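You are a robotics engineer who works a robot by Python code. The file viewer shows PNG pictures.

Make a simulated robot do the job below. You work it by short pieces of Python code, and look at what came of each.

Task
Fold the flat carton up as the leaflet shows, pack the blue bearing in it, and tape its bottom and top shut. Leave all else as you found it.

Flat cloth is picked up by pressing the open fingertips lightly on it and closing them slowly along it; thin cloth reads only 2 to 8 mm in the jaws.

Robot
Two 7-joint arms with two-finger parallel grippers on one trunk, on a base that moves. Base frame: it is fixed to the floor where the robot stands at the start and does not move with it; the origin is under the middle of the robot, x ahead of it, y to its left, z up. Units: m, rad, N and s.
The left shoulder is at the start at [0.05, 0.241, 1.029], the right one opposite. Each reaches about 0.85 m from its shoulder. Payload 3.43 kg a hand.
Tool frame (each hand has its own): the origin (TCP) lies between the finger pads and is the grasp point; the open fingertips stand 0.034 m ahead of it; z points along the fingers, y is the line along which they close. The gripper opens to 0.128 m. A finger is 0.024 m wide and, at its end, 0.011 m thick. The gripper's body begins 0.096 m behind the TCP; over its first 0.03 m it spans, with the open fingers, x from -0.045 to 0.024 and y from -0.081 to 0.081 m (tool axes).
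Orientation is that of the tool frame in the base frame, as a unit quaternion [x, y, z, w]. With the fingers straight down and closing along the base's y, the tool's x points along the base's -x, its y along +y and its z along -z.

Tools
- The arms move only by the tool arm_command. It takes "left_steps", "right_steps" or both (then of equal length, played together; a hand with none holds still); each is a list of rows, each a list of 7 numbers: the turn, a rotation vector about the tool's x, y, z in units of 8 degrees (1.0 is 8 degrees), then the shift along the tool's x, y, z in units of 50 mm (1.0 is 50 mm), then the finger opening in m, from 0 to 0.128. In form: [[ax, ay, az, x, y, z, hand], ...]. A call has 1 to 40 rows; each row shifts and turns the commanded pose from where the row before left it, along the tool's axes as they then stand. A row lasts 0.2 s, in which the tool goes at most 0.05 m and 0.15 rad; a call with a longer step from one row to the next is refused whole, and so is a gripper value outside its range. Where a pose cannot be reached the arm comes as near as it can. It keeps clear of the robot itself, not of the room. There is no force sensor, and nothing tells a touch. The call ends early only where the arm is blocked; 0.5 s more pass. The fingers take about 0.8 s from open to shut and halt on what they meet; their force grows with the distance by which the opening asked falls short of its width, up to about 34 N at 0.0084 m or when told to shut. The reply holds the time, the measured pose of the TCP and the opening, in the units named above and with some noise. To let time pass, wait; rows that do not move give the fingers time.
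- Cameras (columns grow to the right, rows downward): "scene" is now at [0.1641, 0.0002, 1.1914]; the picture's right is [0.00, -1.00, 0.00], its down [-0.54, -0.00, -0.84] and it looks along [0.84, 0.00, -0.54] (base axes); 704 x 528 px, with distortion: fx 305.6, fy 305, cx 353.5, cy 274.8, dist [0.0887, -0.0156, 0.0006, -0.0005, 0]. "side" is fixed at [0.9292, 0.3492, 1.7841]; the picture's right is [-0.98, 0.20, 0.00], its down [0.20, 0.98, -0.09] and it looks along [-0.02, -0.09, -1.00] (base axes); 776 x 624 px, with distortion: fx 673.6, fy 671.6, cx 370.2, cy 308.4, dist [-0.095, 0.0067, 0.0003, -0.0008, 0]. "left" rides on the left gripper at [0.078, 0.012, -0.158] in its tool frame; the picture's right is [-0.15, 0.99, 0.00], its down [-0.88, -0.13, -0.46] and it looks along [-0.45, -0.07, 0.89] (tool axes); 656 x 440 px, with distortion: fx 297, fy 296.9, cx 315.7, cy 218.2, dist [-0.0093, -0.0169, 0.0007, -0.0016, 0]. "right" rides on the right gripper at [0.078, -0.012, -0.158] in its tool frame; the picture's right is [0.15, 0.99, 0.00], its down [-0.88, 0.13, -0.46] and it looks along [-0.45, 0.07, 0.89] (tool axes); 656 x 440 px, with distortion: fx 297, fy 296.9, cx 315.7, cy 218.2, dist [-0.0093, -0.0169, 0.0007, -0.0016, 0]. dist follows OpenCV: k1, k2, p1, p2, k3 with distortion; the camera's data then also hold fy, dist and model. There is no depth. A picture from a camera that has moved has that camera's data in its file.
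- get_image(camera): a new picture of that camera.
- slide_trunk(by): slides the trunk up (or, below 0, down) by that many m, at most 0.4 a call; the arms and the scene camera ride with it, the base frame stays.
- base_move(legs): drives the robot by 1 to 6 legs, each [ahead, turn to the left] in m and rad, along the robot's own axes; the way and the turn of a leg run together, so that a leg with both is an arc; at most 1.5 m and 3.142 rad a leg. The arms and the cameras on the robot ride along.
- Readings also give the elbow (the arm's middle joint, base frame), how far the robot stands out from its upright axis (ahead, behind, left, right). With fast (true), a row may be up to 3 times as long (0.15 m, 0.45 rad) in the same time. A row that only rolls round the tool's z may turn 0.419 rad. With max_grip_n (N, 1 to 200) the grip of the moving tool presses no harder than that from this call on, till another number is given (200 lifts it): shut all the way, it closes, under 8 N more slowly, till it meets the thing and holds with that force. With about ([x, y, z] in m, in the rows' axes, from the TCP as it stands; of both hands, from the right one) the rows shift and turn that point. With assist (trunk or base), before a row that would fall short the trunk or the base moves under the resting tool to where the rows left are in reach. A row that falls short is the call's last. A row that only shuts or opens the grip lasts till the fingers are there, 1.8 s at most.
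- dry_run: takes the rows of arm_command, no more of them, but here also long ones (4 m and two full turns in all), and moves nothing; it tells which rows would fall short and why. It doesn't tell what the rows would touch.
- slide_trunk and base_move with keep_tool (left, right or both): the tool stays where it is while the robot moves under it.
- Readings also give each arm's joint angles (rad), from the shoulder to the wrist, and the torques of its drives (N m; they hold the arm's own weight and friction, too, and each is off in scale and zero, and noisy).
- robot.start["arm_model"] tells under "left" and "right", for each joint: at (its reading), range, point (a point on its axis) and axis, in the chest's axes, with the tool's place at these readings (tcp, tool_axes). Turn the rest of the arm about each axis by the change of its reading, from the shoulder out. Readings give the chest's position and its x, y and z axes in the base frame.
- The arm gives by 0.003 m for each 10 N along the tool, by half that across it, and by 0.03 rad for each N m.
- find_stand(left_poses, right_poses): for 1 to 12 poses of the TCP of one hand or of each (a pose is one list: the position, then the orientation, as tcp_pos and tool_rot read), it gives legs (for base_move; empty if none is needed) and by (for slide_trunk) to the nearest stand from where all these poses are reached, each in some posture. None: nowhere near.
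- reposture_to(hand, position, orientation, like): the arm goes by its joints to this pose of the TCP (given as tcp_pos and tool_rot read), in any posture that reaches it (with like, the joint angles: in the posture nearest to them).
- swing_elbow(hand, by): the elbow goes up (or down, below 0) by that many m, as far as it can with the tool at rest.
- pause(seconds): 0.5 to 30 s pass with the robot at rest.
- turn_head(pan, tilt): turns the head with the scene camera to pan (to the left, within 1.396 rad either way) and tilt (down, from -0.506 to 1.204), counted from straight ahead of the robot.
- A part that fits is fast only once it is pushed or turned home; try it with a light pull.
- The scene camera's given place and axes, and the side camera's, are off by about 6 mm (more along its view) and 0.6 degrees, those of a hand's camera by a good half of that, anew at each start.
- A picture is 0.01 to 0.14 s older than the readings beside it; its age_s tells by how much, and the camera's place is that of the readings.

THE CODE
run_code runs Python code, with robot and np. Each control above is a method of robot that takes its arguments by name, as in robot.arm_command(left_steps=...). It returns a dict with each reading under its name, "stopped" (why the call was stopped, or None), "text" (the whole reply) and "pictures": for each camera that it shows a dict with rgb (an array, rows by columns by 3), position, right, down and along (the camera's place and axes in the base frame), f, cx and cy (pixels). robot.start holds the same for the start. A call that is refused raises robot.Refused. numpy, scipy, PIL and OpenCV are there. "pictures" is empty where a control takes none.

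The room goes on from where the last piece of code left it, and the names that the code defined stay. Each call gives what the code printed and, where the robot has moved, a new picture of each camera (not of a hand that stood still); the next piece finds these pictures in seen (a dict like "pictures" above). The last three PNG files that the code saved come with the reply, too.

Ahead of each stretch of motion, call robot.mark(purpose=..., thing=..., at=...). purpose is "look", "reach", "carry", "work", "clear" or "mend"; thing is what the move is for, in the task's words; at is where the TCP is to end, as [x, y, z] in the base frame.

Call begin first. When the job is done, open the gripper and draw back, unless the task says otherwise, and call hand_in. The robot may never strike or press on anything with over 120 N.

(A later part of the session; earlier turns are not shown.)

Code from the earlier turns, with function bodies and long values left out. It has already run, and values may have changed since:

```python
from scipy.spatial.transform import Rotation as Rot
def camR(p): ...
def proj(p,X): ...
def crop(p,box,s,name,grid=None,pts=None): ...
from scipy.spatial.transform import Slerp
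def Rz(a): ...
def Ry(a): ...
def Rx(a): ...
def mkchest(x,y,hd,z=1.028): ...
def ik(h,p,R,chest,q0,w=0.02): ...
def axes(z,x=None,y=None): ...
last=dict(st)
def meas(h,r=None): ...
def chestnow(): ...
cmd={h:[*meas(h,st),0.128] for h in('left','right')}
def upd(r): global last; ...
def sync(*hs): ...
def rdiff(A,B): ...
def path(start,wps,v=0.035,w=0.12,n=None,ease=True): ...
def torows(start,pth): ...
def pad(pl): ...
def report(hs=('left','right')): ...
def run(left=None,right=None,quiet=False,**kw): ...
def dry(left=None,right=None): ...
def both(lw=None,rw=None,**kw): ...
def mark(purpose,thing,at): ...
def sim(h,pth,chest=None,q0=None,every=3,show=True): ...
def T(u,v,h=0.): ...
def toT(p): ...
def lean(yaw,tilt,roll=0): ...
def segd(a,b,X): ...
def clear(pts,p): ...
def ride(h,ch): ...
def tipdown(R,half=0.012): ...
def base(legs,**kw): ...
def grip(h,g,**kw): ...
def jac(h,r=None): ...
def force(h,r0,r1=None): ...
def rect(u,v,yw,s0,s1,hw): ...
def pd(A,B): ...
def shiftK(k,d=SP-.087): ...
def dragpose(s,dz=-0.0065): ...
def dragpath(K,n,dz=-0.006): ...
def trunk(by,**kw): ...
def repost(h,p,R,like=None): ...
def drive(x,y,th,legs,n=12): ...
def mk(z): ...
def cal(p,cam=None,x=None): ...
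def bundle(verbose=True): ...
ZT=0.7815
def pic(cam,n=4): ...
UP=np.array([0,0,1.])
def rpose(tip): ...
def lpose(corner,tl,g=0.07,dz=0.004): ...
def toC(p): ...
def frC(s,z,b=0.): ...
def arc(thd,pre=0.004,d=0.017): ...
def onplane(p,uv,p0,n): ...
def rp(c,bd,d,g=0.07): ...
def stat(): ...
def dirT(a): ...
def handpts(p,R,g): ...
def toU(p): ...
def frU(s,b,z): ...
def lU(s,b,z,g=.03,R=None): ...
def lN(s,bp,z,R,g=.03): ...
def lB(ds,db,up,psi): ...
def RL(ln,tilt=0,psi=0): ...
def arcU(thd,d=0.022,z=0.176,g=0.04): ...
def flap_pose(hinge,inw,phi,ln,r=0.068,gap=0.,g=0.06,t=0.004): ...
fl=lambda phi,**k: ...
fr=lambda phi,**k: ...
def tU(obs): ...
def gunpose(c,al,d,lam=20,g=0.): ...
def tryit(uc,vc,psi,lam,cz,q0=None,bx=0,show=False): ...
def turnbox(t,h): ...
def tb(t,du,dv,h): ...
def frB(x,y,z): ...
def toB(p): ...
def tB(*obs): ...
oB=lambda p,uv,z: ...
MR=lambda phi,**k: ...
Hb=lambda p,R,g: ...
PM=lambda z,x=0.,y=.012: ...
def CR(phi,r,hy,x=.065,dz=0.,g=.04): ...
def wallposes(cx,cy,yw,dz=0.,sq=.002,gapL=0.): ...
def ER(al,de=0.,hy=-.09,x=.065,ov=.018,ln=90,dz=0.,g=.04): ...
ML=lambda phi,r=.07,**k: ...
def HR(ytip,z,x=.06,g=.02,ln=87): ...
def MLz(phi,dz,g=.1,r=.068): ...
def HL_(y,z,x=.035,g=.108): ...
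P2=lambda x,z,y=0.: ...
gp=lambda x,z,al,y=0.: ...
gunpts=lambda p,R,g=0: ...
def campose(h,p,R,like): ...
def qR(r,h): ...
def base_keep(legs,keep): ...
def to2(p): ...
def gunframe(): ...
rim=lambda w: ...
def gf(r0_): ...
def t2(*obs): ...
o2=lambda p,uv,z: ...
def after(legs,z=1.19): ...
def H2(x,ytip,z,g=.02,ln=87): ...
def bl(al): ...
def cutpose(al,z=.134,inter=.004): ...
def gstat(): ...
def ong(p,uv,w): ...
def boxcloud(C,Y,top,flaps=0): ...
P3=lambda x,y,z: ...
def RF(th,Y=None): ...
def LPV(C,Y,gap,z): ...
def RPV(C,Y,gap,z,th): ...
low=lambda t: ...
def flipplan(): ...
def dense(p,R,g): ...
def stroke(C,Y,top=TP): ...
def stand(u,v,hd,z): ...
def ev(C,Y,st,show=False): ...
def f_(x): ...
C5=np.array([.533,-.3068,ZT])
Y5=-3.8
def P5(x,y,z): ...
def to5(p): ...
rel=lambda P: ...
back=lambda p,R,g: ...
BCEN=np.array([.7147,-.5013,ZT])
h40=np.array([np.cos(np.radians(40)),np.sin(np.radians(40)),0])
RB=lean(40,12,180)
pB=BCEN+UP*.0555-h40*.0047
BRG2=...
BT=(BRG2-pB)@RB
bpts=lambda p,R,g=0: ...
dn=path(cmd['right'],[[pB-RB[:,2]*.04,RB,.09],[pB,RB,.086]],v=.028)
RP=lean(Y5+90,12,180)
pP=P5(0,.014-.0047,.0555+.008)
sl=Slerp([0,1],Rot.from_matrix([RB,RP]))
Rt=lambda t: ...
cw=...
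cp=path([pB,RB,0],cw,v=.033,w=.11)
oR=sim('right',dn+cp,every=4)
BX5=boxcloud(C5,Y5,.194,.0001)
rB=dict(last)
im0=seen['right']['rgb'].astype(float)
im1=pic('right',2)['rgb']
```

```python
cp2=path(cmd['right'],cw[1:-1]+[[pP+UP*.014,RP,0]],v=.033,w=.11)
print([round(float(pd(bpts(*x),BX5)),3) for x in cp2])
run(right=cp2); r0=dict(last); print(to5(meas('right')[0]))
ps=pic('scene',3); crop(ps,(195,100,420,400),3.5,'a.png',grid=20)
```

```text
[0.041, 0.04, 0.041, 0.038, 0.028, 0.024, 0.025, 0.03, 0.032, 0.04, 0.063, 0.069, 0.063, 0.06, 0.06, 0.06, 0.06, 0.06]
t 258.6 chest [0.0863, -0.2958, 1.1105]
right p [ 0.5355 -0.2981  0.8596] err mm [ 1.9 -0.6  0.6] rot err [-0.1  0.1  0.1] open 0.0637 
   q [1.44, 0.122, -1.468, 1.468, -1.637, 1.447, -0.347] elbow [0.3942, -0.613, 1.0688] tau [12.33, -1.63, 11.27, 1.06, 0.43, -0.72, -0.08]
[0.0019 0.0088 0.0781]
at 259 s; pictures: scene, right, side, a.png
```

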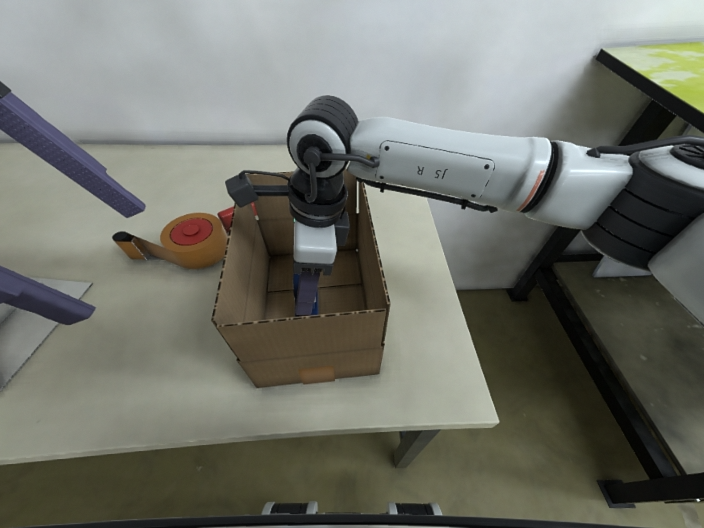

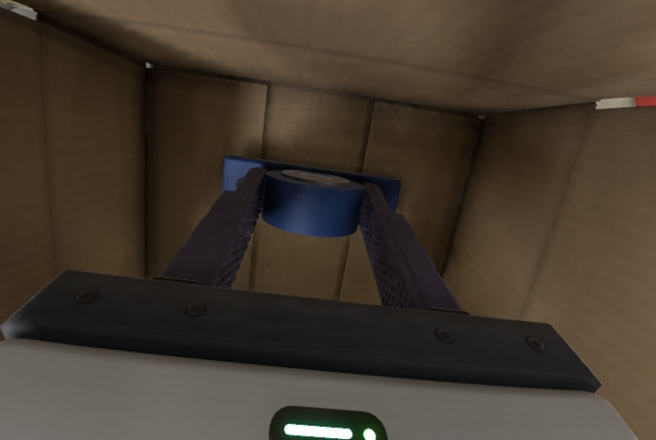

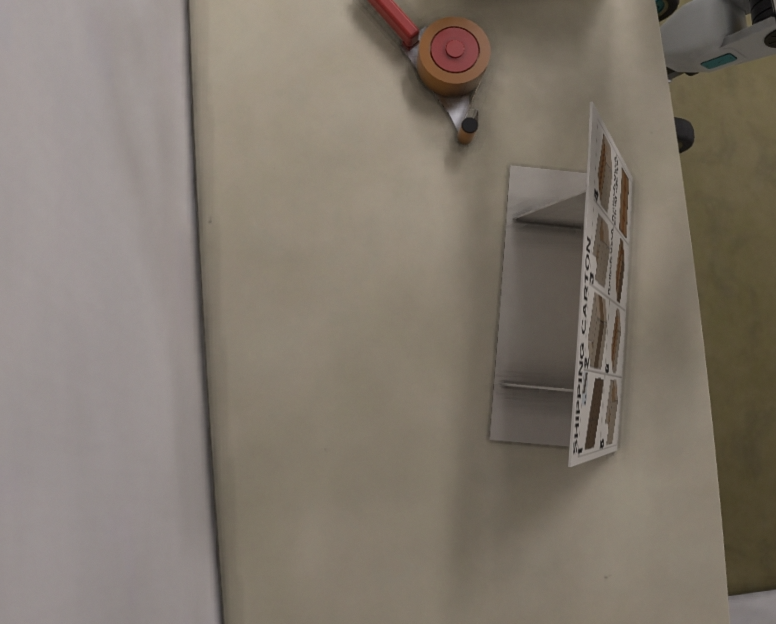

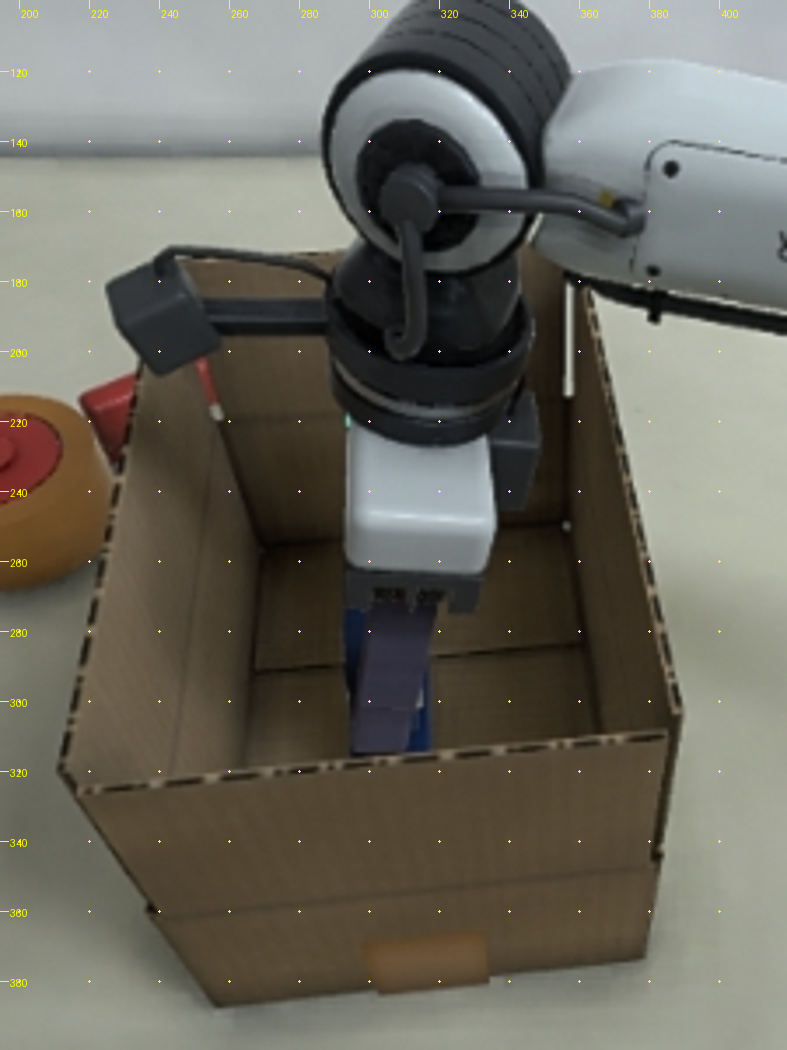

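```python
pP=P5(-.001,.005,.0632)
mark('carry','blue bearing, onto the floor of the carton',pP)
run(right=[[pP+UP*z,RP,0] for z in(.009,.004,.001,0)])
print(to5(meas('right')[0]),Rz(-Y5)@force('right',r0))
```

```text
t 259.6 chest [0.0864, -0.2958, 1.1105]
right p [ 0.5342 -0.3015  0.8445] err mm [ 1.9  0.2 -0.2] rot err [-0.   0.1  0.1] open 0.0637 
   q [1.415, 0.136, -1.484, 1.478, -1.656, 1.426, -0.353] elbow [0.3939, -0.6172, 1.0623] tau [11.88, -0.91, 11.17, 1.64, 0.31, -0.86, -0.11]
[0.0008 0.0054 0.063 ] [-0.4928 -0.2408  0.8948]
at 260 s; pictures: scene, right, side
```

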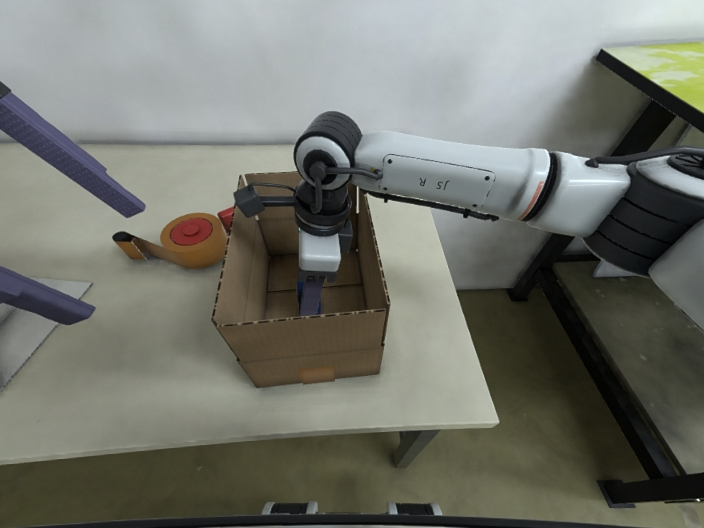

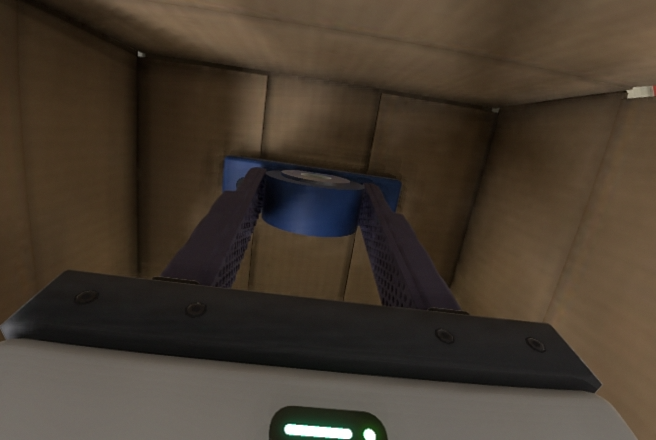

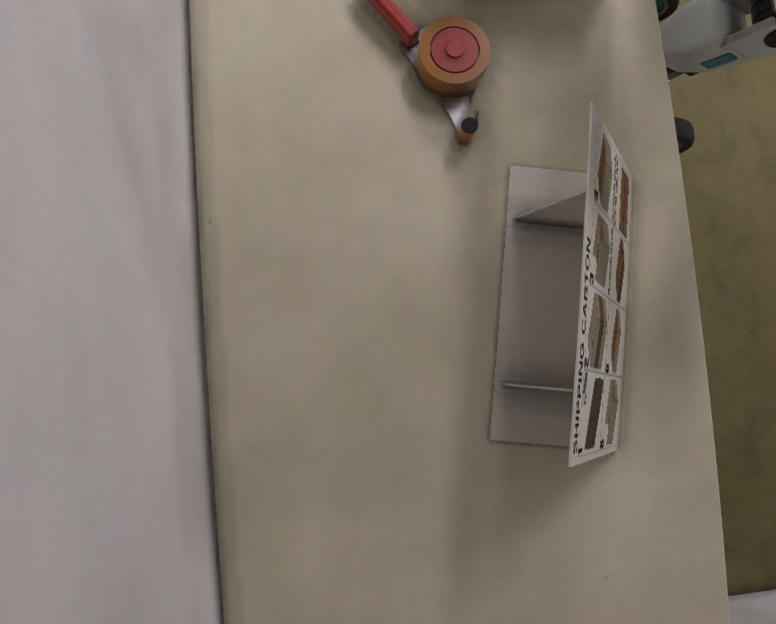

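```python
RM=lean(Y5-90,15,180); RR5=lean(Y5+70,22,180)
def LN(phi,gap=0.,r=.068,y=.02,dz=0.):
    a=np.radians(phi); t=.002+gap
    return [P5(-.13+r*np.sin(a)-t*np.cos(a)+.0625,y,.101+r*np.cos(a)+t*np.sin(a)+.003+dz)-RM[:,2]*.036,RM,.125]
def RN(psi,gap=0.,r=.068,y=-.03):
    a=np.radians(psi); t=.002+gap
    return [P5(.13-r*np.sin(a)+t*np.cos(a)+.014,y,.101+r*np.cos(a)+t*np.sin(a)+.0045)-RR5[:,2]*.036,RR5,0.]
def ER5(al,de=0.,hy=-.09,x=.065,ov=.018,ln=90,dz=0.,g=.04):
    a=np.radians(al); r=.09-de; R=lean(Y5+90,ln,180)
    c=P5(x,hy+r*np.sin(a)-.002*np.cos(a),.1045+r*np.cos(a)+.002*np.sin(a)+dz)
    return [c+R[:,0]*.012+R[:,2]*(ov-.034),R,g]
def tipP(x,y,z,R,g): return [P5(x,y,z)-R[:,2]*.036,R,g]
def fing(p,R,g):
    P_=[[x,s*(g/2+w),z] for x in(-.012,0,.012) for s in(-1,1) for z in np.linspace(-.096,.036,23) for w in(0,.011 if z>0 else .018)]+[[x,y,z] for x in(-.045,-.01,.024) for y in np.linspace(-.081,.081,13) for z in(-.096,-.11,-.13,-.15)]+[[.08+a,b,-.165+c] for a in(-.018,.02) for b in(-.03,0,.03) for c in(-.018,.018)]+[[.042*np.cos(a),.042*np.sin(a),z] for a in np.linspace(0,6.28,12) for z in(-.17,-.2,-.24,-.28)]
    return p+np.array(P_)@R.T
wall=lambda s,top=.194: np.array([P5(x,s*.09,z) for x in np.linspace(-.13,.13,53) for z in np.linspace(.1,top,20)])
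endw=lambda s,o: np.array([P5(s*(.13+o*(z-.1)/.09),y,z) for y in np.linspace(-.086,.086,35) for z in np.linspace(.1,.19,19)])
WL,WR,WN,WF=wall(1),wall(-1),endw(-1,.002),endw(1,.005)
pOpen=[pP-UP*.002,RP,.084]
rw=[[pP+UP*.06,RP,.084],[P5(.005,-.005,.20),RP,.06],tipP(.06,-.02,.215,lean(Y5+82,16,180),.03),tipP(.135,-.03,.212,lean(Y5+72,21,180),.005),tipP(.159,-.03,.2,RR5,0),RN(0,.012)]
rp_=path(pOpen,rw,v=.03)
lw=[tipP(-.078,.12,.222,lean(Y5-90,20,180),.125),tipP(-.079,.055,.212,lean(Y5-90,16,180),.125),LN(0,.01)]
lp=path(cmd['left'],lw,v=.025); lp=[cmd['left']]*(len(rp_)-len(lp))+lp
FOLD=[(0,0,.005),(0,0,0),(8,10,0),(17,24,0),(26,39,0),(35,54,0),(44,68,0),(53,78,0),(62,82,0)]
lf=[LN(a,g) for a,b,g in FOLD]; rf=[RN(b,g) for a,b,g in FOLD]
for a,b in zip(lp+lf,rp_+rf):
    A=fing(*a);B=fing(*b); print(np.round(to5(b[0]),3),'hands %.3f'%pd(A,B),'L: wl %.3f wn %.3f'%(pd(A,WL),pd(A,WN)),'R: wr %.3f wl %.3f wf %.3f'%(pd(B,WR),pd(B,WL),pd(B,WF)))
oR=sim('right',rp_+rf,show=False); print('sw',np.round([np.linalg.norm(o[1][5]-o[1][1]) for o in oR],2),np.round(oR[-1][0],2))
oL=sim('left',lp+lf,show=False); print(np.round(np.array([o[0] for o in oL]).max(0),2))
dry(left=[cmd['left']]+lp+lf,right=[pOpen]+rp_+rf)
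```

```text
[-0.001  0.005  0.072] hands 0.089 L: wl 0.084 wn 0.089 R: wr 0.024 wl 0.046 wf 0.053
[-0.001  0.005  0.097] hands 0.091 L: wl 0.084 wn 0.089 R: wr 0.028 wl 0.070 wf 0.055
[-0.001  0.005  0.127] hands 0.102 L: wl 0.084 wn 0.089 R: wr 0.036 wl 0.066 wf 0.059
[0.    0.002 0.159] hands 0.117 L: wl 0.084 wn 0.089 R: wr 0.057 wl 0.068 wf 0.076
[ 0.003 -0.003  0.189] hands 0.099 L: wl 0.076 wn 0.082 R: wr 0.072 wl 0.073 wf 0.081
[ 0.011 -0.009  0.214] hands 0.077 L: wl 0.058 wn 0.064 R: wr 0.070 wl 0.079 wf 0.083
[ 0.032 -0.02   0.238] hands 0.077 L: wl 0.039 wn 0.045 R: wr 0.064 wl 0.088 wf 0.071
[ 0.059 -0.03   0.25 ] hands 0.092 L: wl 0.026 wn 0.033 R: wr 0.058 wl 0.098 wf 0.055
[ 0.087 -0.036  0.249] hands 0.095 L: wl 0.019 wn 0.024 R: wr 0.052 wl 0.103 wf 0.035
[ 0.118 -0.041  0.247] hands 0.100 L: wl 0.028 wn 0.021 R: wr 0.048 wl 0.107 wf 0.019
[ 0.149 -0.043  0.239] hands 0.102 L: wl 0.040 wn 0.011 R: wr 0.052 wl 0.108 wf 0.012
[ 0.154 -0.043  0.219] hands 0.096 L: wl 0.048 wn 0.010 R: wr 0.047 wl 0.108 wf 0.009
[ 0.153 -0.043  0.207] hands 0.092 L: wl 0.050 wn 0.010 R: wr 0.042 wl 0.108 wf 0.006
[ 0.146 -0.043  0.207] hands 0.083 L: wl 0.050 wn 0.005 R: wr 0.039 wl 0.107 wf 0.001
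[ 0.141 -0.043  0.207] hands 0.077 L: wl 0.050 wn 0.001 R: wr 0.038 wl 0.106 wf 0.001
[ 0.13  -0.043  0.206] hands 0.065 L: wl 0.050 wn 0.002 R: wr 0.034 wl 0.106 wf 0.002
[ 0.114 -0.043  0.202] hands 0.054 L: wl 0.049 wn 0.009 R: wr 0.030 wl 0.106 wf 0.003
[ 0.098 -0.043  0.193] hands 0.038 L: wl 0.048 wn 0.014 R: wr 0.027 wl 0.106 wf 0.017
[ 0.086 -0.043  0.18 ] hands 0.039 L: wl 0.047 wn 0.022 R: wr 0.022 wl 0.106 wf 0.029
[ 0.077 -0.043  0.166] hands 0.037 L: wl 0.045 wn 0.030 R: wr 0.017 wl 0.106 wf 0.036
[ 0.073 -0.043  0.155] hands 0.029 L: wl 0.043 wn 0.037 R: wr 0.013 wl 0.106 wf 0.039
[ 0.072 -0.043  0.15 ] hands 0.023 L: wl 0.041 wn 0.043 R: wr 0.012 wl 0.106 wf 0.040
sw [0.48 0.48 0.48 0.48 0.48 0.49 0.51 0.52 0.54 0.56 0.58 0.57 0.57 0.56 0.56 0.55 0.53 0.52 0.5  0.49 0.49 0.49] [ 1.5   0.29 -1.34  1.43 -1.59  1.39 -0.2 ]
[ 1.48  1.17 -0.72  2.14 -1.11  1.82  0.01]
dry 23 rows: every row is in reach
at 260 s; pictures: scene, side
```

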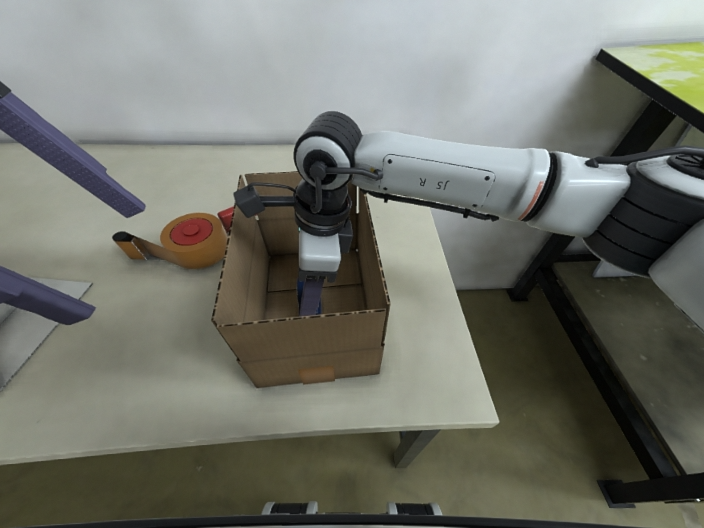

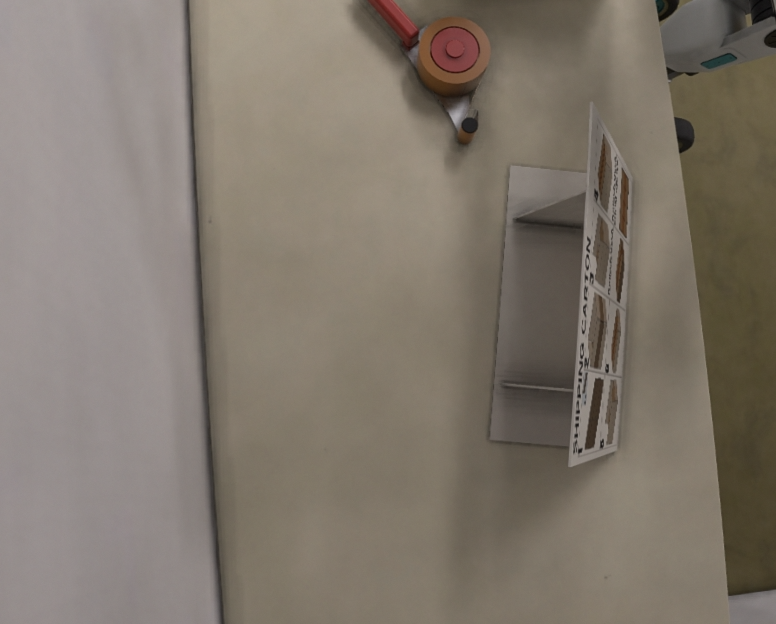

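```python
run(right=[[pP-UP*.0015,RP,0],[pP-UP*.0032,RP,0]],quiet=True)
F=Rz(-Y5)@force('right',r0); print(to5(meas('right')[0]),F)
assert F[2]>2.5 or to5(meas('right')[0])[2]<.0607
mark('clear','blue bearing, in the carton',P5(.005,-.005,.20))
grip('right',.084,quiet=True)
rw=[[pP+UP*.06,RP,.08],[P5(.005,-.005,.20),RP,.02],tipP(.06,-.02,.217,lean(Y5+82,16,180),0),tipP(.135,-.03,.214,lean(Y5+72,21,180),0),tipP(.162,-.03,.2,RR5,0),RN(0,.015)]
rp_=path(cmd['right'],rw,v=.03)
lw=[tipP(-.078,.12,.224,lean(Y5-90,20,180),.125),tipP(-.079,.058,.214,lean(Y5-90,16,180),.125),LN(0,.01,y=.023)]
lp=path(cmd['left'],lw,v=.025); lp=[cmd['left']]*(len(rp_)-len(lp))+lp
mark('reach','outsides of the two short top flaps',rp_[-1][0])
run(left=lp,right=rp_)
ps=pic('scene',3); pl_=pic('left',3); pr_=pic('right',3); crop(ps,(170,60,430,400),3.2,'a.png',grid=20)
```

```text
[0.     0.004  0.0632] [-1.6198 -1.0348  7.327 ]
t 264.8 chest [0.0878, -0.2942, 1.1074]
left p [ 0.456  -0.2697  0.9884] err mm [ 0.2 -0.4  0.1] rot err [ 0.   0.1 -0.2] open 0.1228 
   q [1.468, 0.67, -1.068, 2.114, -1.401, 1.726, -0.009] elbow [0.4584, 0.0627, 1.089] tau [7.7, 2.04, 5.94, -0.69, 0.05, -0.29, -0.06]
right p [ 0.6877 -0.3592  0.9886] err mm [1.5 0.5 0.2] rot err [ 0.3 -0.1  0. ] open 0.0001 
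   q [1.639, 0.038, -1.29, 0.82, -1.515, 1.492, -0.539] elbow [0.3983, -0.5879, 1.1346] tau [12.12, -0.44, 6.31, 1.55, 0.36, -0.57, -0.02]
at 265 s; pictures: scene, right, left, side, a.png
```

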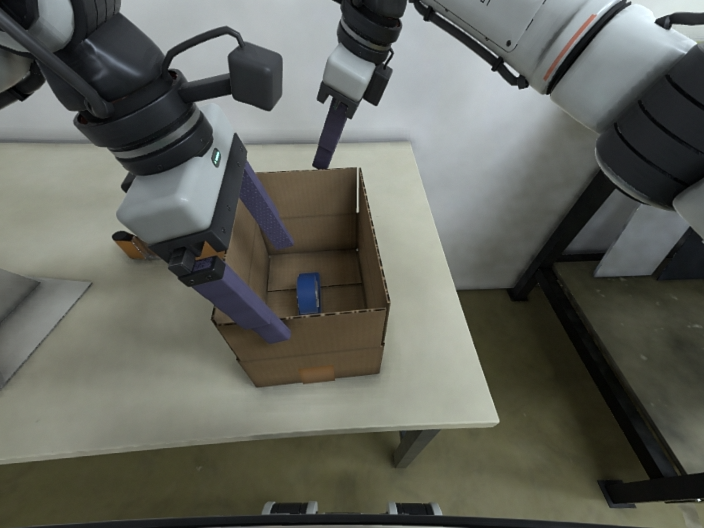

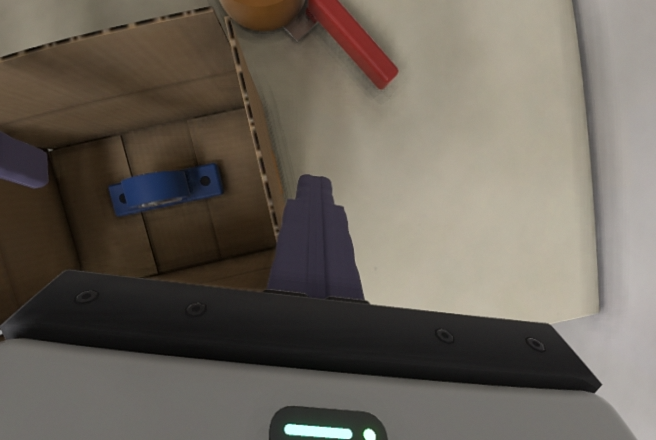

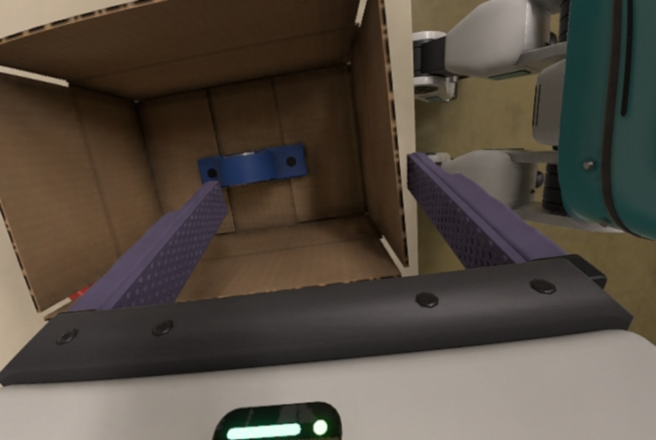

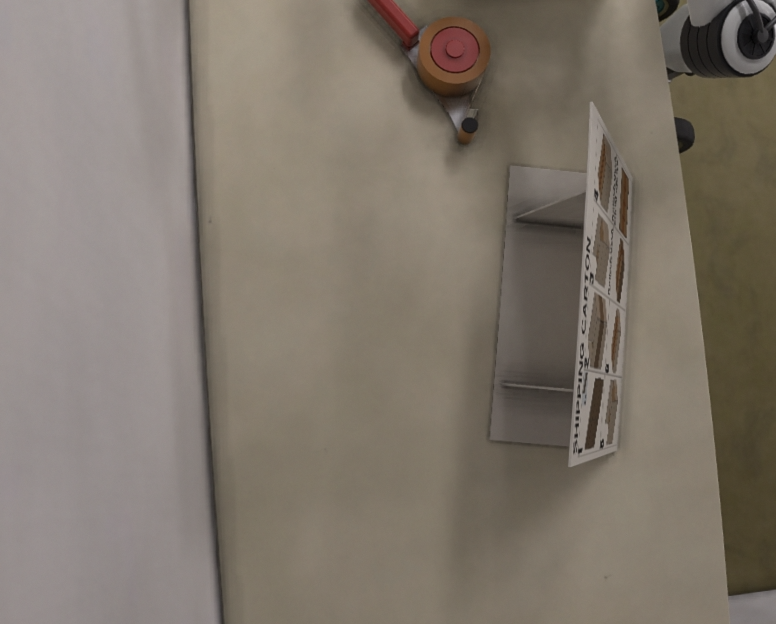

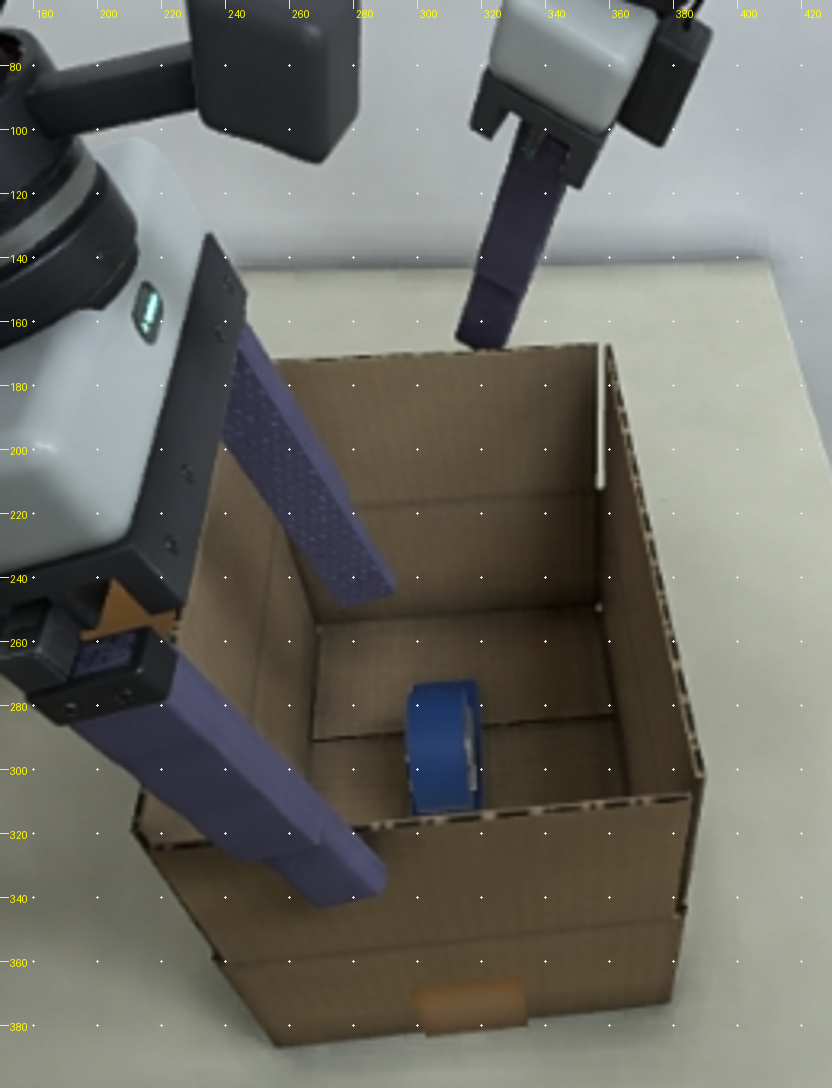

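```python
FOLD=[(0,0,.005,.009),(1,0,0,.003),(8,8,0,0),(16,21,0,0),(25,36,0,0),(34,51,0,0),(43,66,0,0),(52,77,0,0),(59,82,0,0),(63,83,0,0)]
lf=[LN(a,g,y=.023) for a,b,g,g2 in FOLD]; rf=[RN(b,g2) for a,b,g,g2 in FOLD]
assert dry(left=lf,right=rf)
r0=dict(last)
mark('work','fold the two short top flaps in',LN(90)[0])
run(left=lf,right=rf)
print(Rz(-Y5)@force('left',r0),Rz(-Y5)@force('right',r0))
ps=pic('scene',3); pl_=pic('left',3); pr_=pic('right',3); crop(ps,(170,60,430,400),3.2,'a.png',grid=20)
```

```text
dry 10 rows: every row is in reach
t 267.2 chest [0.0866, -0.2958, 1.1086]
left p [ 0.5278 -0.2745  0.9542] err mm [ 0.5 -0.5  1.3] rot err [ 0.1  0.5 -0.4] open 0.1229 
   q [1.403, 0.641, -1.126, 1.878, -1.518, 1.689, -0.25] elbow [0.4613, 0.0565, 1.0758] tau [8.02, 1.91, 4.97, 0.23, -0.8, -0.6, -0.03]
right p [ 0.5993 -0.3535  0.9321] err mm [-2.9  0.7  1.4] rot err [0.3 0.  0.2] open 0.0001 
   q [1.501, 0.291, -1.339, 1.436, -1.585, 1.393, -0.204] elbow [0.3799, -0.6643, 1.0917] tau [9.51, 0.1, 6.88, 0.65, -0.44, -0.69, -0.06]
[-2.9409  1.3294  2.145 ] [-3.5418 -0.7365  4.0354]
at 267 s; pictures: scene, right, left, side, a.png
```

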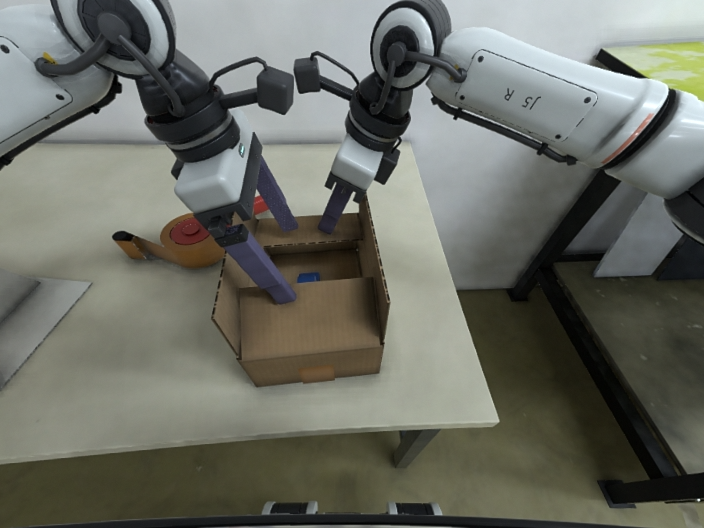

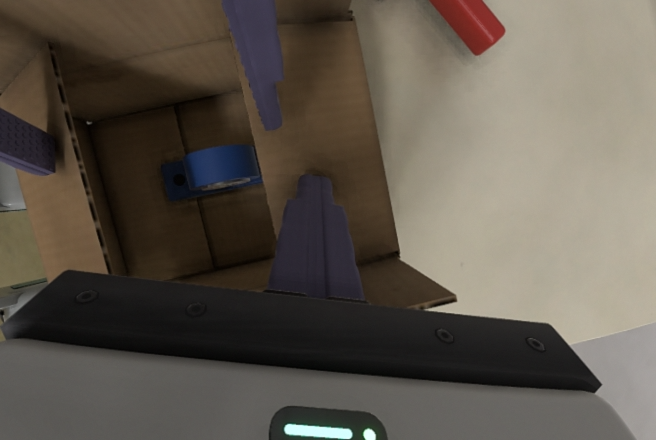

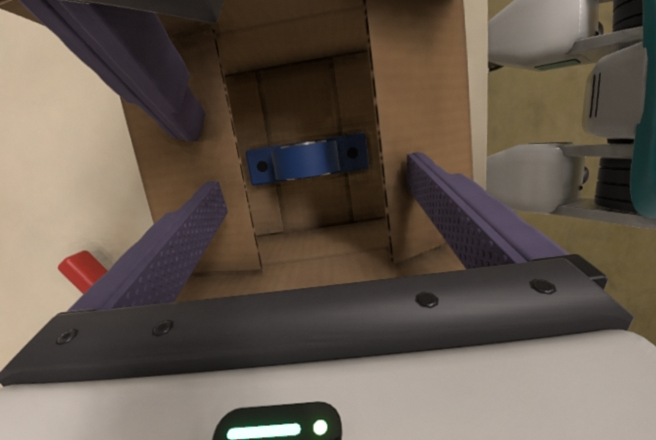

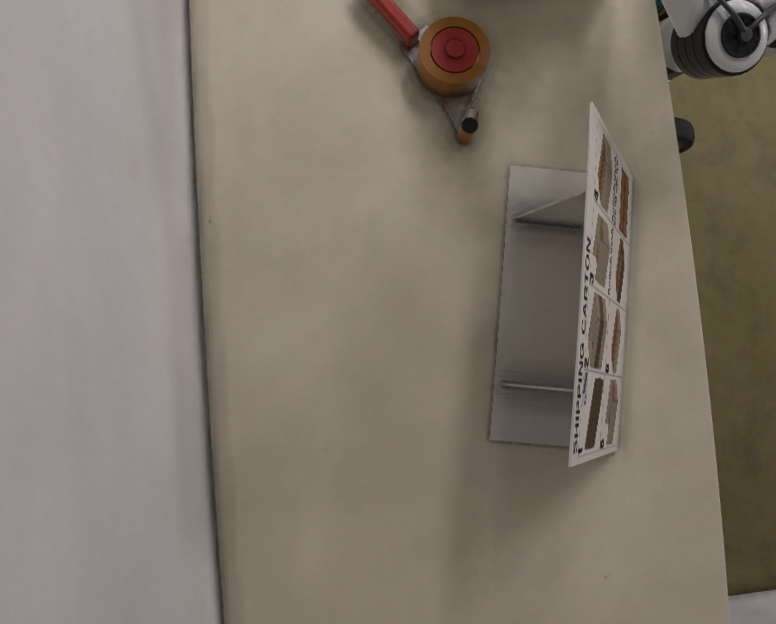

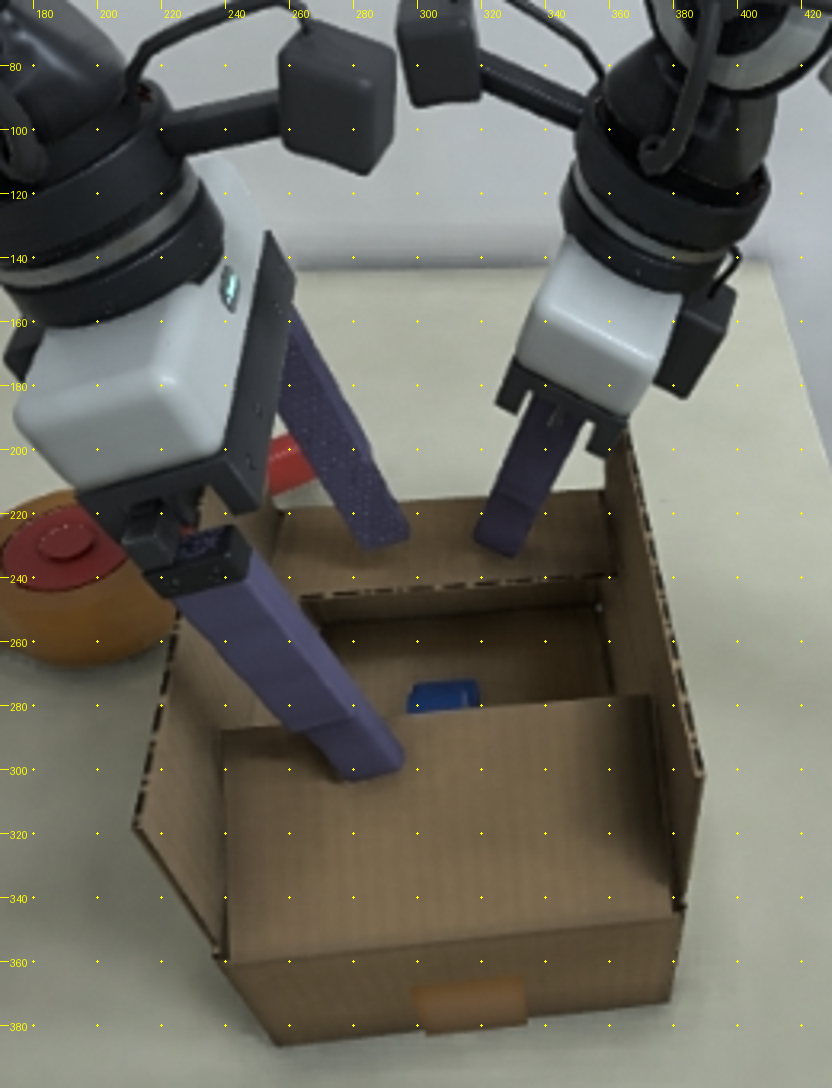

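```python
PM5=lambda z,x=0.,y=.02: [P5(x,y,z)-RM[:,2]*.036,RM,.125]
lp=[LN(67,y=.023),LN(73,y=.023),LN(80,y=.022),LN(87,y=.021),PM5(.1),PM5(.095)]
rw=[tipP(.078,-.036,.14,RR5,0),tipP(.075,-.046,.19,lean(Y5+74,31,180),.015),tipP(.07,-.056,.222,lean(Y5+82,52,180),.035),tipP(.066,-.06,.228,lean(Y5+88,78,180),.04),ER5(9,-.010,ln=92)]
rp_=[cmd['right']]+path(cmd['right'],rw,v=.03,w=.125)
lpp=lp+[lp[-1]]*(len(rp_)-len(lp))
for a,b in zip(lpp,rp_):
    A=fing(*a);B=fing(*b); print(np.round(to5(b[0]),3),'hands %.3f'%pd(A,B),'L: wl %.3f'%(pd(A,WL)),'R: wr %.3f'%(pd(B,WR)))
oR=sim('right',rp_,every=4)
dry(left=lp,right=rp_)
```

```text
[ 0.072 -0.043  0.149] hands 0.024 L: wl 0.037 R: wr 0.012
[ 0.073 -0.045  0.159] hands 0.022 L: wl 0.035 R: wr 0.013
[ 0.073 -0.052  0.185] hands 0.027 L: wl 0.034 R: wr 0.014
[ 0.071 -0.061  0.215] hands 0.038 L: wl 0.033 R: wr 0.019
[ 0.069 -0.069  0.229] hands 0.058 L: wl 0.023 R: wr 0.021
[ 0.067 -0.076  0.238] hands 0.058 L: wl 0.019 R: wr 0.025
[ 0.066 -0.082  0.244] hands 0.060 L: wl 0.019 R: wr 0.028
[ 0.066 -0.086  0.244] hands 0.063 L: wl 0.019 R: wr 0.029
[ 0.065 -0.09   0.242] hands 0.064 L: wl 0.019 R: wr 0.029
[ 0.065 -0.094  0.24 ] hands 0.064 L: wl 0.019 R: wr 0.029
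[ 0.065 -0.095  0.236] hands 0.064 L: wl 0.019 R: wr 0.028
[ 0.065 -0.095  0.23 ] hands 0.066 L: wl 0.019 R: wr 0.023
[ 0.065 -0.094  0.22 ] hands 0.072 L: wl 0.019 R: wr 0.014
[ 0.065 -0.093  0.215] hands 0.075 L: wl 0.019 R: wr 0.009
0 [ 1.5   0.29 -1.34  1.43 -1.59  1.39 -0.2 ] err 0.000 0.00 elbow [ 0.38 -0.66  1.09] wrist [ 0.57 -0.44  1.15]
4 [ 1.5   0.45 -1.16  1.51 -1.43  1.37 -0.38] err 0.000 0.00 elbow [ 0.36 -0.71  1.1 ] wrist [ 0.56 -0.51  1.2 ]
8 [ 1.19  0.59 -0.91  1.52 -1.15  1.2  -0.82] err 0.000 0.00 elbow [ 0.31 -0.74  1.02] wrist [ 0.56 -0.61  1.13]
12 [ 0.86  0.49 -0.68  1.35 -0.85  1.21 -1.29] err 0.000 0.00 elbow [ 0.29 -0.71  0.94] wrist [ 0.57 -0.64  1.  ]
13 [ 0.83  0.47 -0.67  1.32 -0.82  1.23 -1.33] err 0.000 0.00 elbow [ 0.29 -0.71  0.93] wrist [ 0.58 -0.64  0.99]
dry 14 rows: every row is in reach
at 267 s; pictures: scene, side
```

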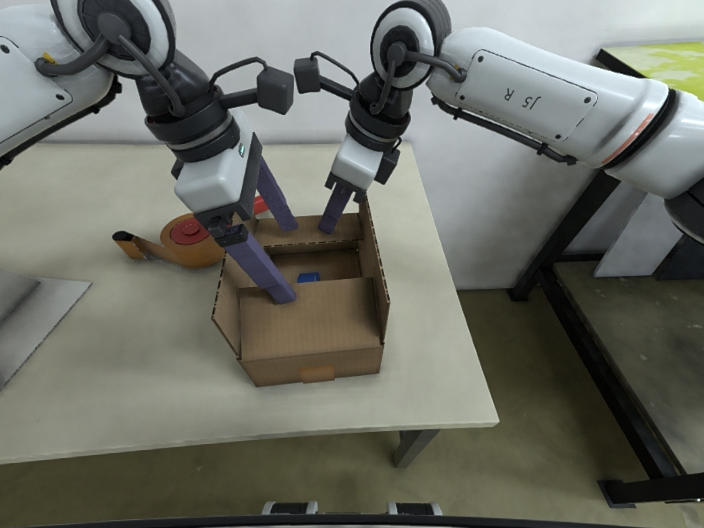

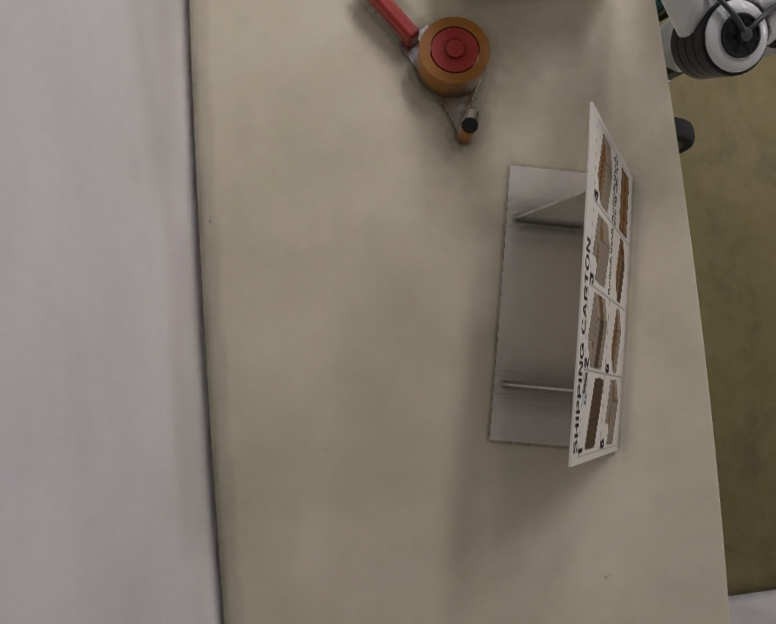

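```python
rw=[tipP(.078,-.036,.14,RR5,0),tipP(.075,-.046,.19,lean(Y5+74,31,180),.015),tipP(.07,-.059,.22,lean(Y5+82,52,180),.035),tipP(.066,-.069,.224,lean(Y5+88,78,180),.04),ER5(0,-.009,ln=92)]
rp_=[cmd['right']]+path(cmd['right'],rw,v=.03,w=.125)
print([round(float(pd(fing(*b),WR)),3) for b in rp_])
mark('work','hold the short top flaps level; reach for the right long flap',PM5(.095)[0])
run(left=lp,right=rp_)
print(Rz(-Y5)@force('left',r0)); r0=dict(last)
ps=pic('scene',3); pl_=pic('left',3); pr_=pic('right',3); crop(ps,(190,130,470,400),3.6,'a.png',grid=20,pts=proj(ps,np.array([P5(x,y,.194) for x in(-.128,.128) for y in(-.09,.09)]+[P5(x,y,.103) for x in(-.044,.044) for y in(-.0855,.0855)]+[P5(-.132,y,.004) for y in(-.092,.092)])))
```

```text
[0.012, 0.013, 0.015, 0.02, 0.021, 0.023, 0.025, 0.025, 0.025, 0.024, 0.022, 0.018, 0.012, 0.01]
t 270.5 chest [0.0869, -0.2958, 1.1086]
left p [ 0.5359 -0.2778  0.9146] err mm [ 1.  -0.3  3.3] rot err [ 0.   0.1 -0.5] open 0.1251 
   q [1.335, 0.648, -1.168, 1.869, -1.6, 1.621, -0.288] elbow [0.4595, 0.0565, 1.0555] tau [7.48, 1.21, 4.2, 0.14, -0.34, -0.3, -0.03]
right p [ 0.5923 -0.4194  0.9955] err mm [ 1.6 -0.1 -0.9] rot err [ 0.3 -0.1  0.1] open 0.04 
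   q [0.843, 0.492, -0.674, 1.297, -0.785, 1.255, -1.356] elbow [0.2847, -0.7115, 0.9348] tau [9.56, 1.59, 6.89, 4.32, 1.38, -0.45, -0.06]
[-0.8527  1.0731  3.1527]
at 270 s; pictures: scene, right, left, side, a.png
```

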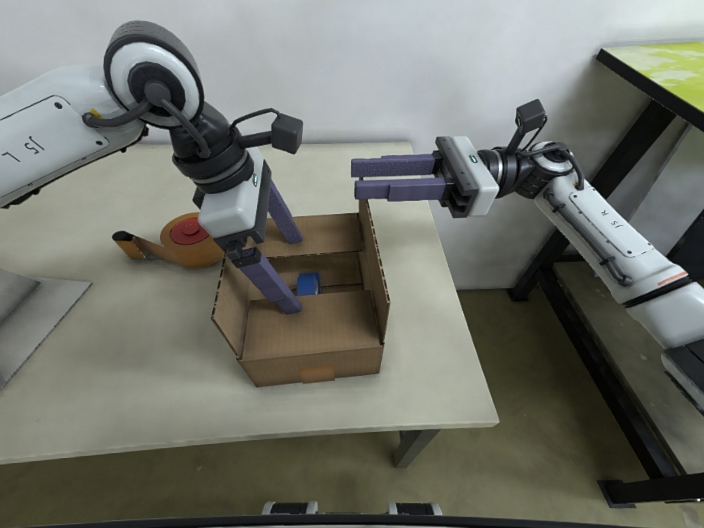

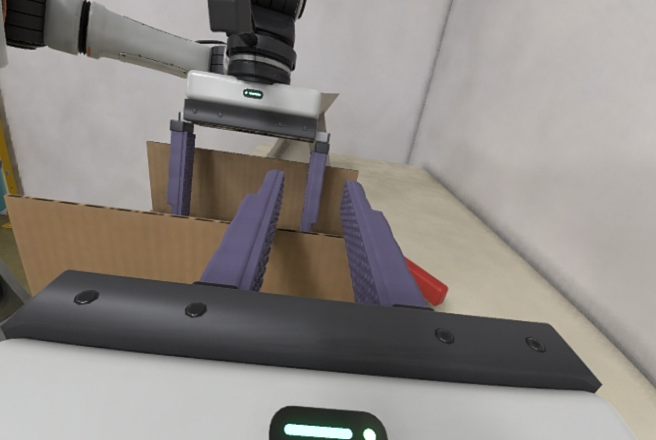

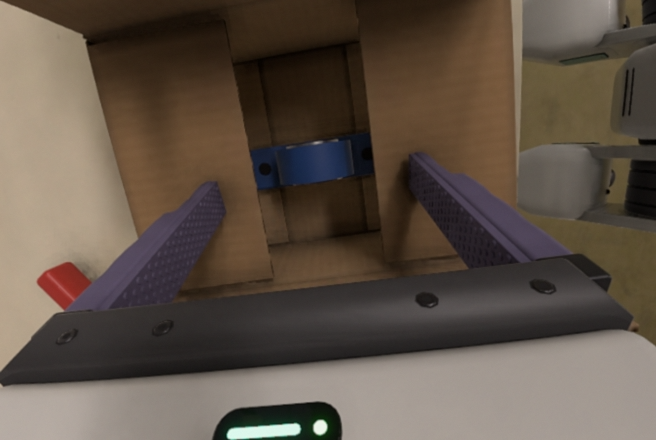

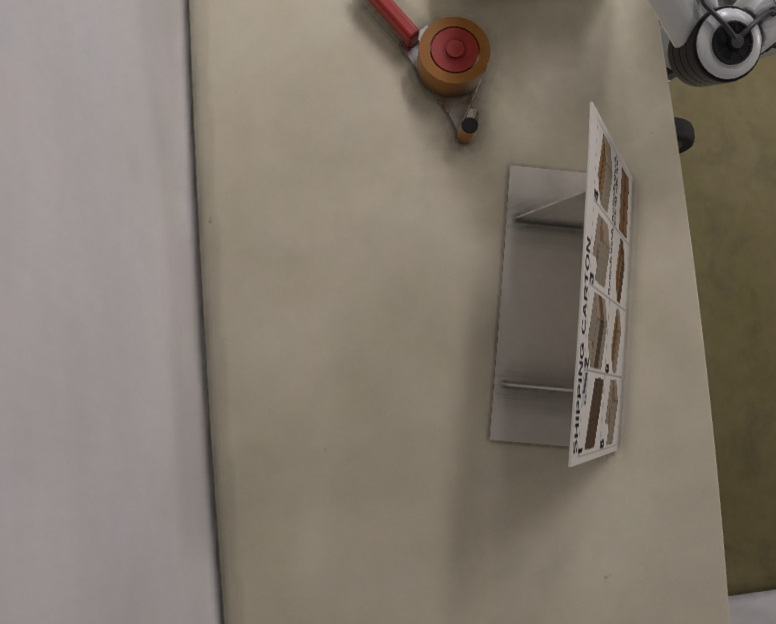

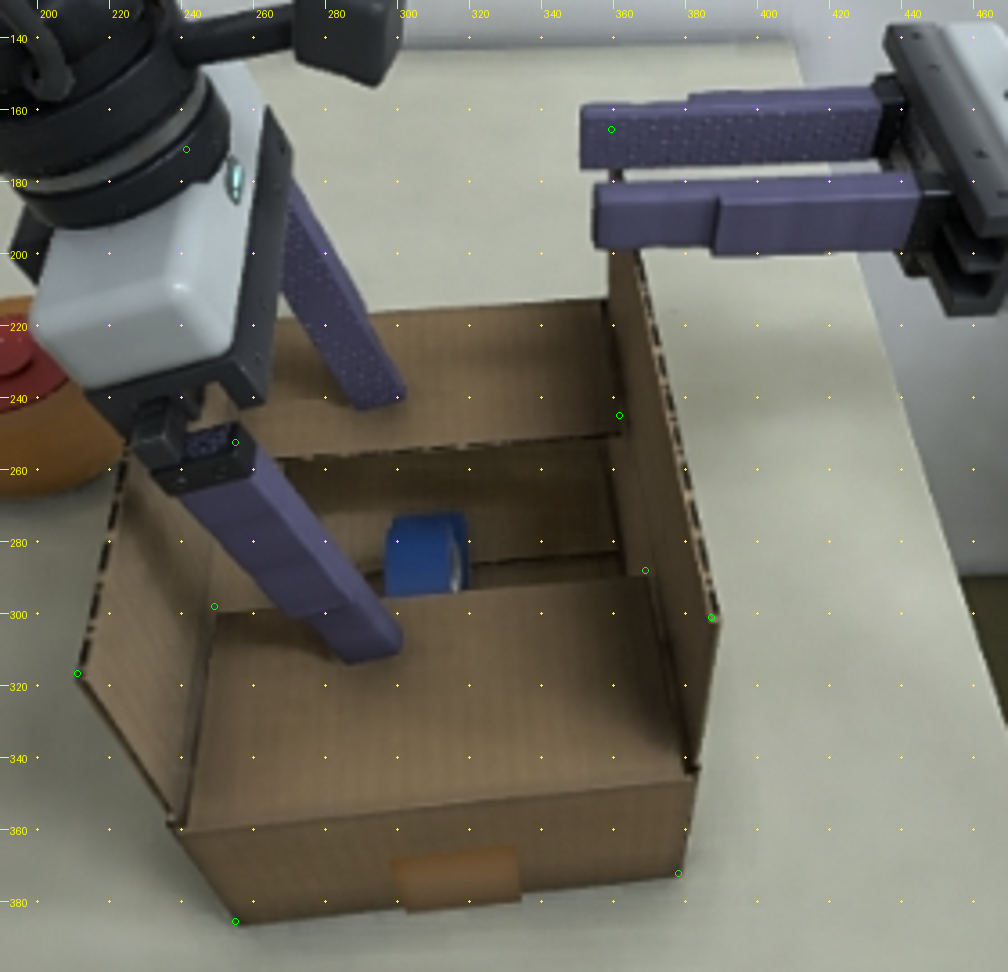

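```python
mark('work','fold the right long top flap in over the held short flaps',ER5(90)[0])
run(right=[ER5(0,-.002,ln=92),ER5(0,.004,ln=92),ER5(3,.0065,ln=92),ER5(10,.007,ln=92),ER5(18,.007,ln=92),ER5(27,.006,ln=92),ER5(35,.005,ln=91.5),ER5(41,.004,ln=91)])
print(Rz(-Y5)@force('right',r0))
def ov5(name='a.png',box=(190,130,470,400),extra=()):
    global ps; ps=pic('scene',3); crop(ps,box,3.6,name,grid=20,pts=proj(ps,np.array([P5(x,y,.103) for x in(-.132,.132) for y in(-.092,.092)]+[P5(-.132,y,.004) for y in(-.092,.092)]+[P5(*e) for e in extra])))
a=np.radians(41); ov5(extra=[(x,-.09+.09*np.sin(a),.104+.09*np.cos(a)) for x in(-.128,.128)])
```

```text
t 272.6 chest [0.0865, -0.296, 1.1086]
right p [ 0.5956 -0.362   0.9668] err mm [1.1 0.3 2.9] rot err [ 0.4 -0.2  0. ] open 0.04 
   q [0.82, 0.396, -0.733, 1.293, -0.855, 1.161, -1.384] elbow [0.2956, -0.6865, 0.9217] tau [9.11, 0.1, 4.01, 3.37, -0.1, -0.39, -0.08]
[-1.5555 -5.6401  5.0282]
at 273 s; pictures: scene, right, side, a.png
```

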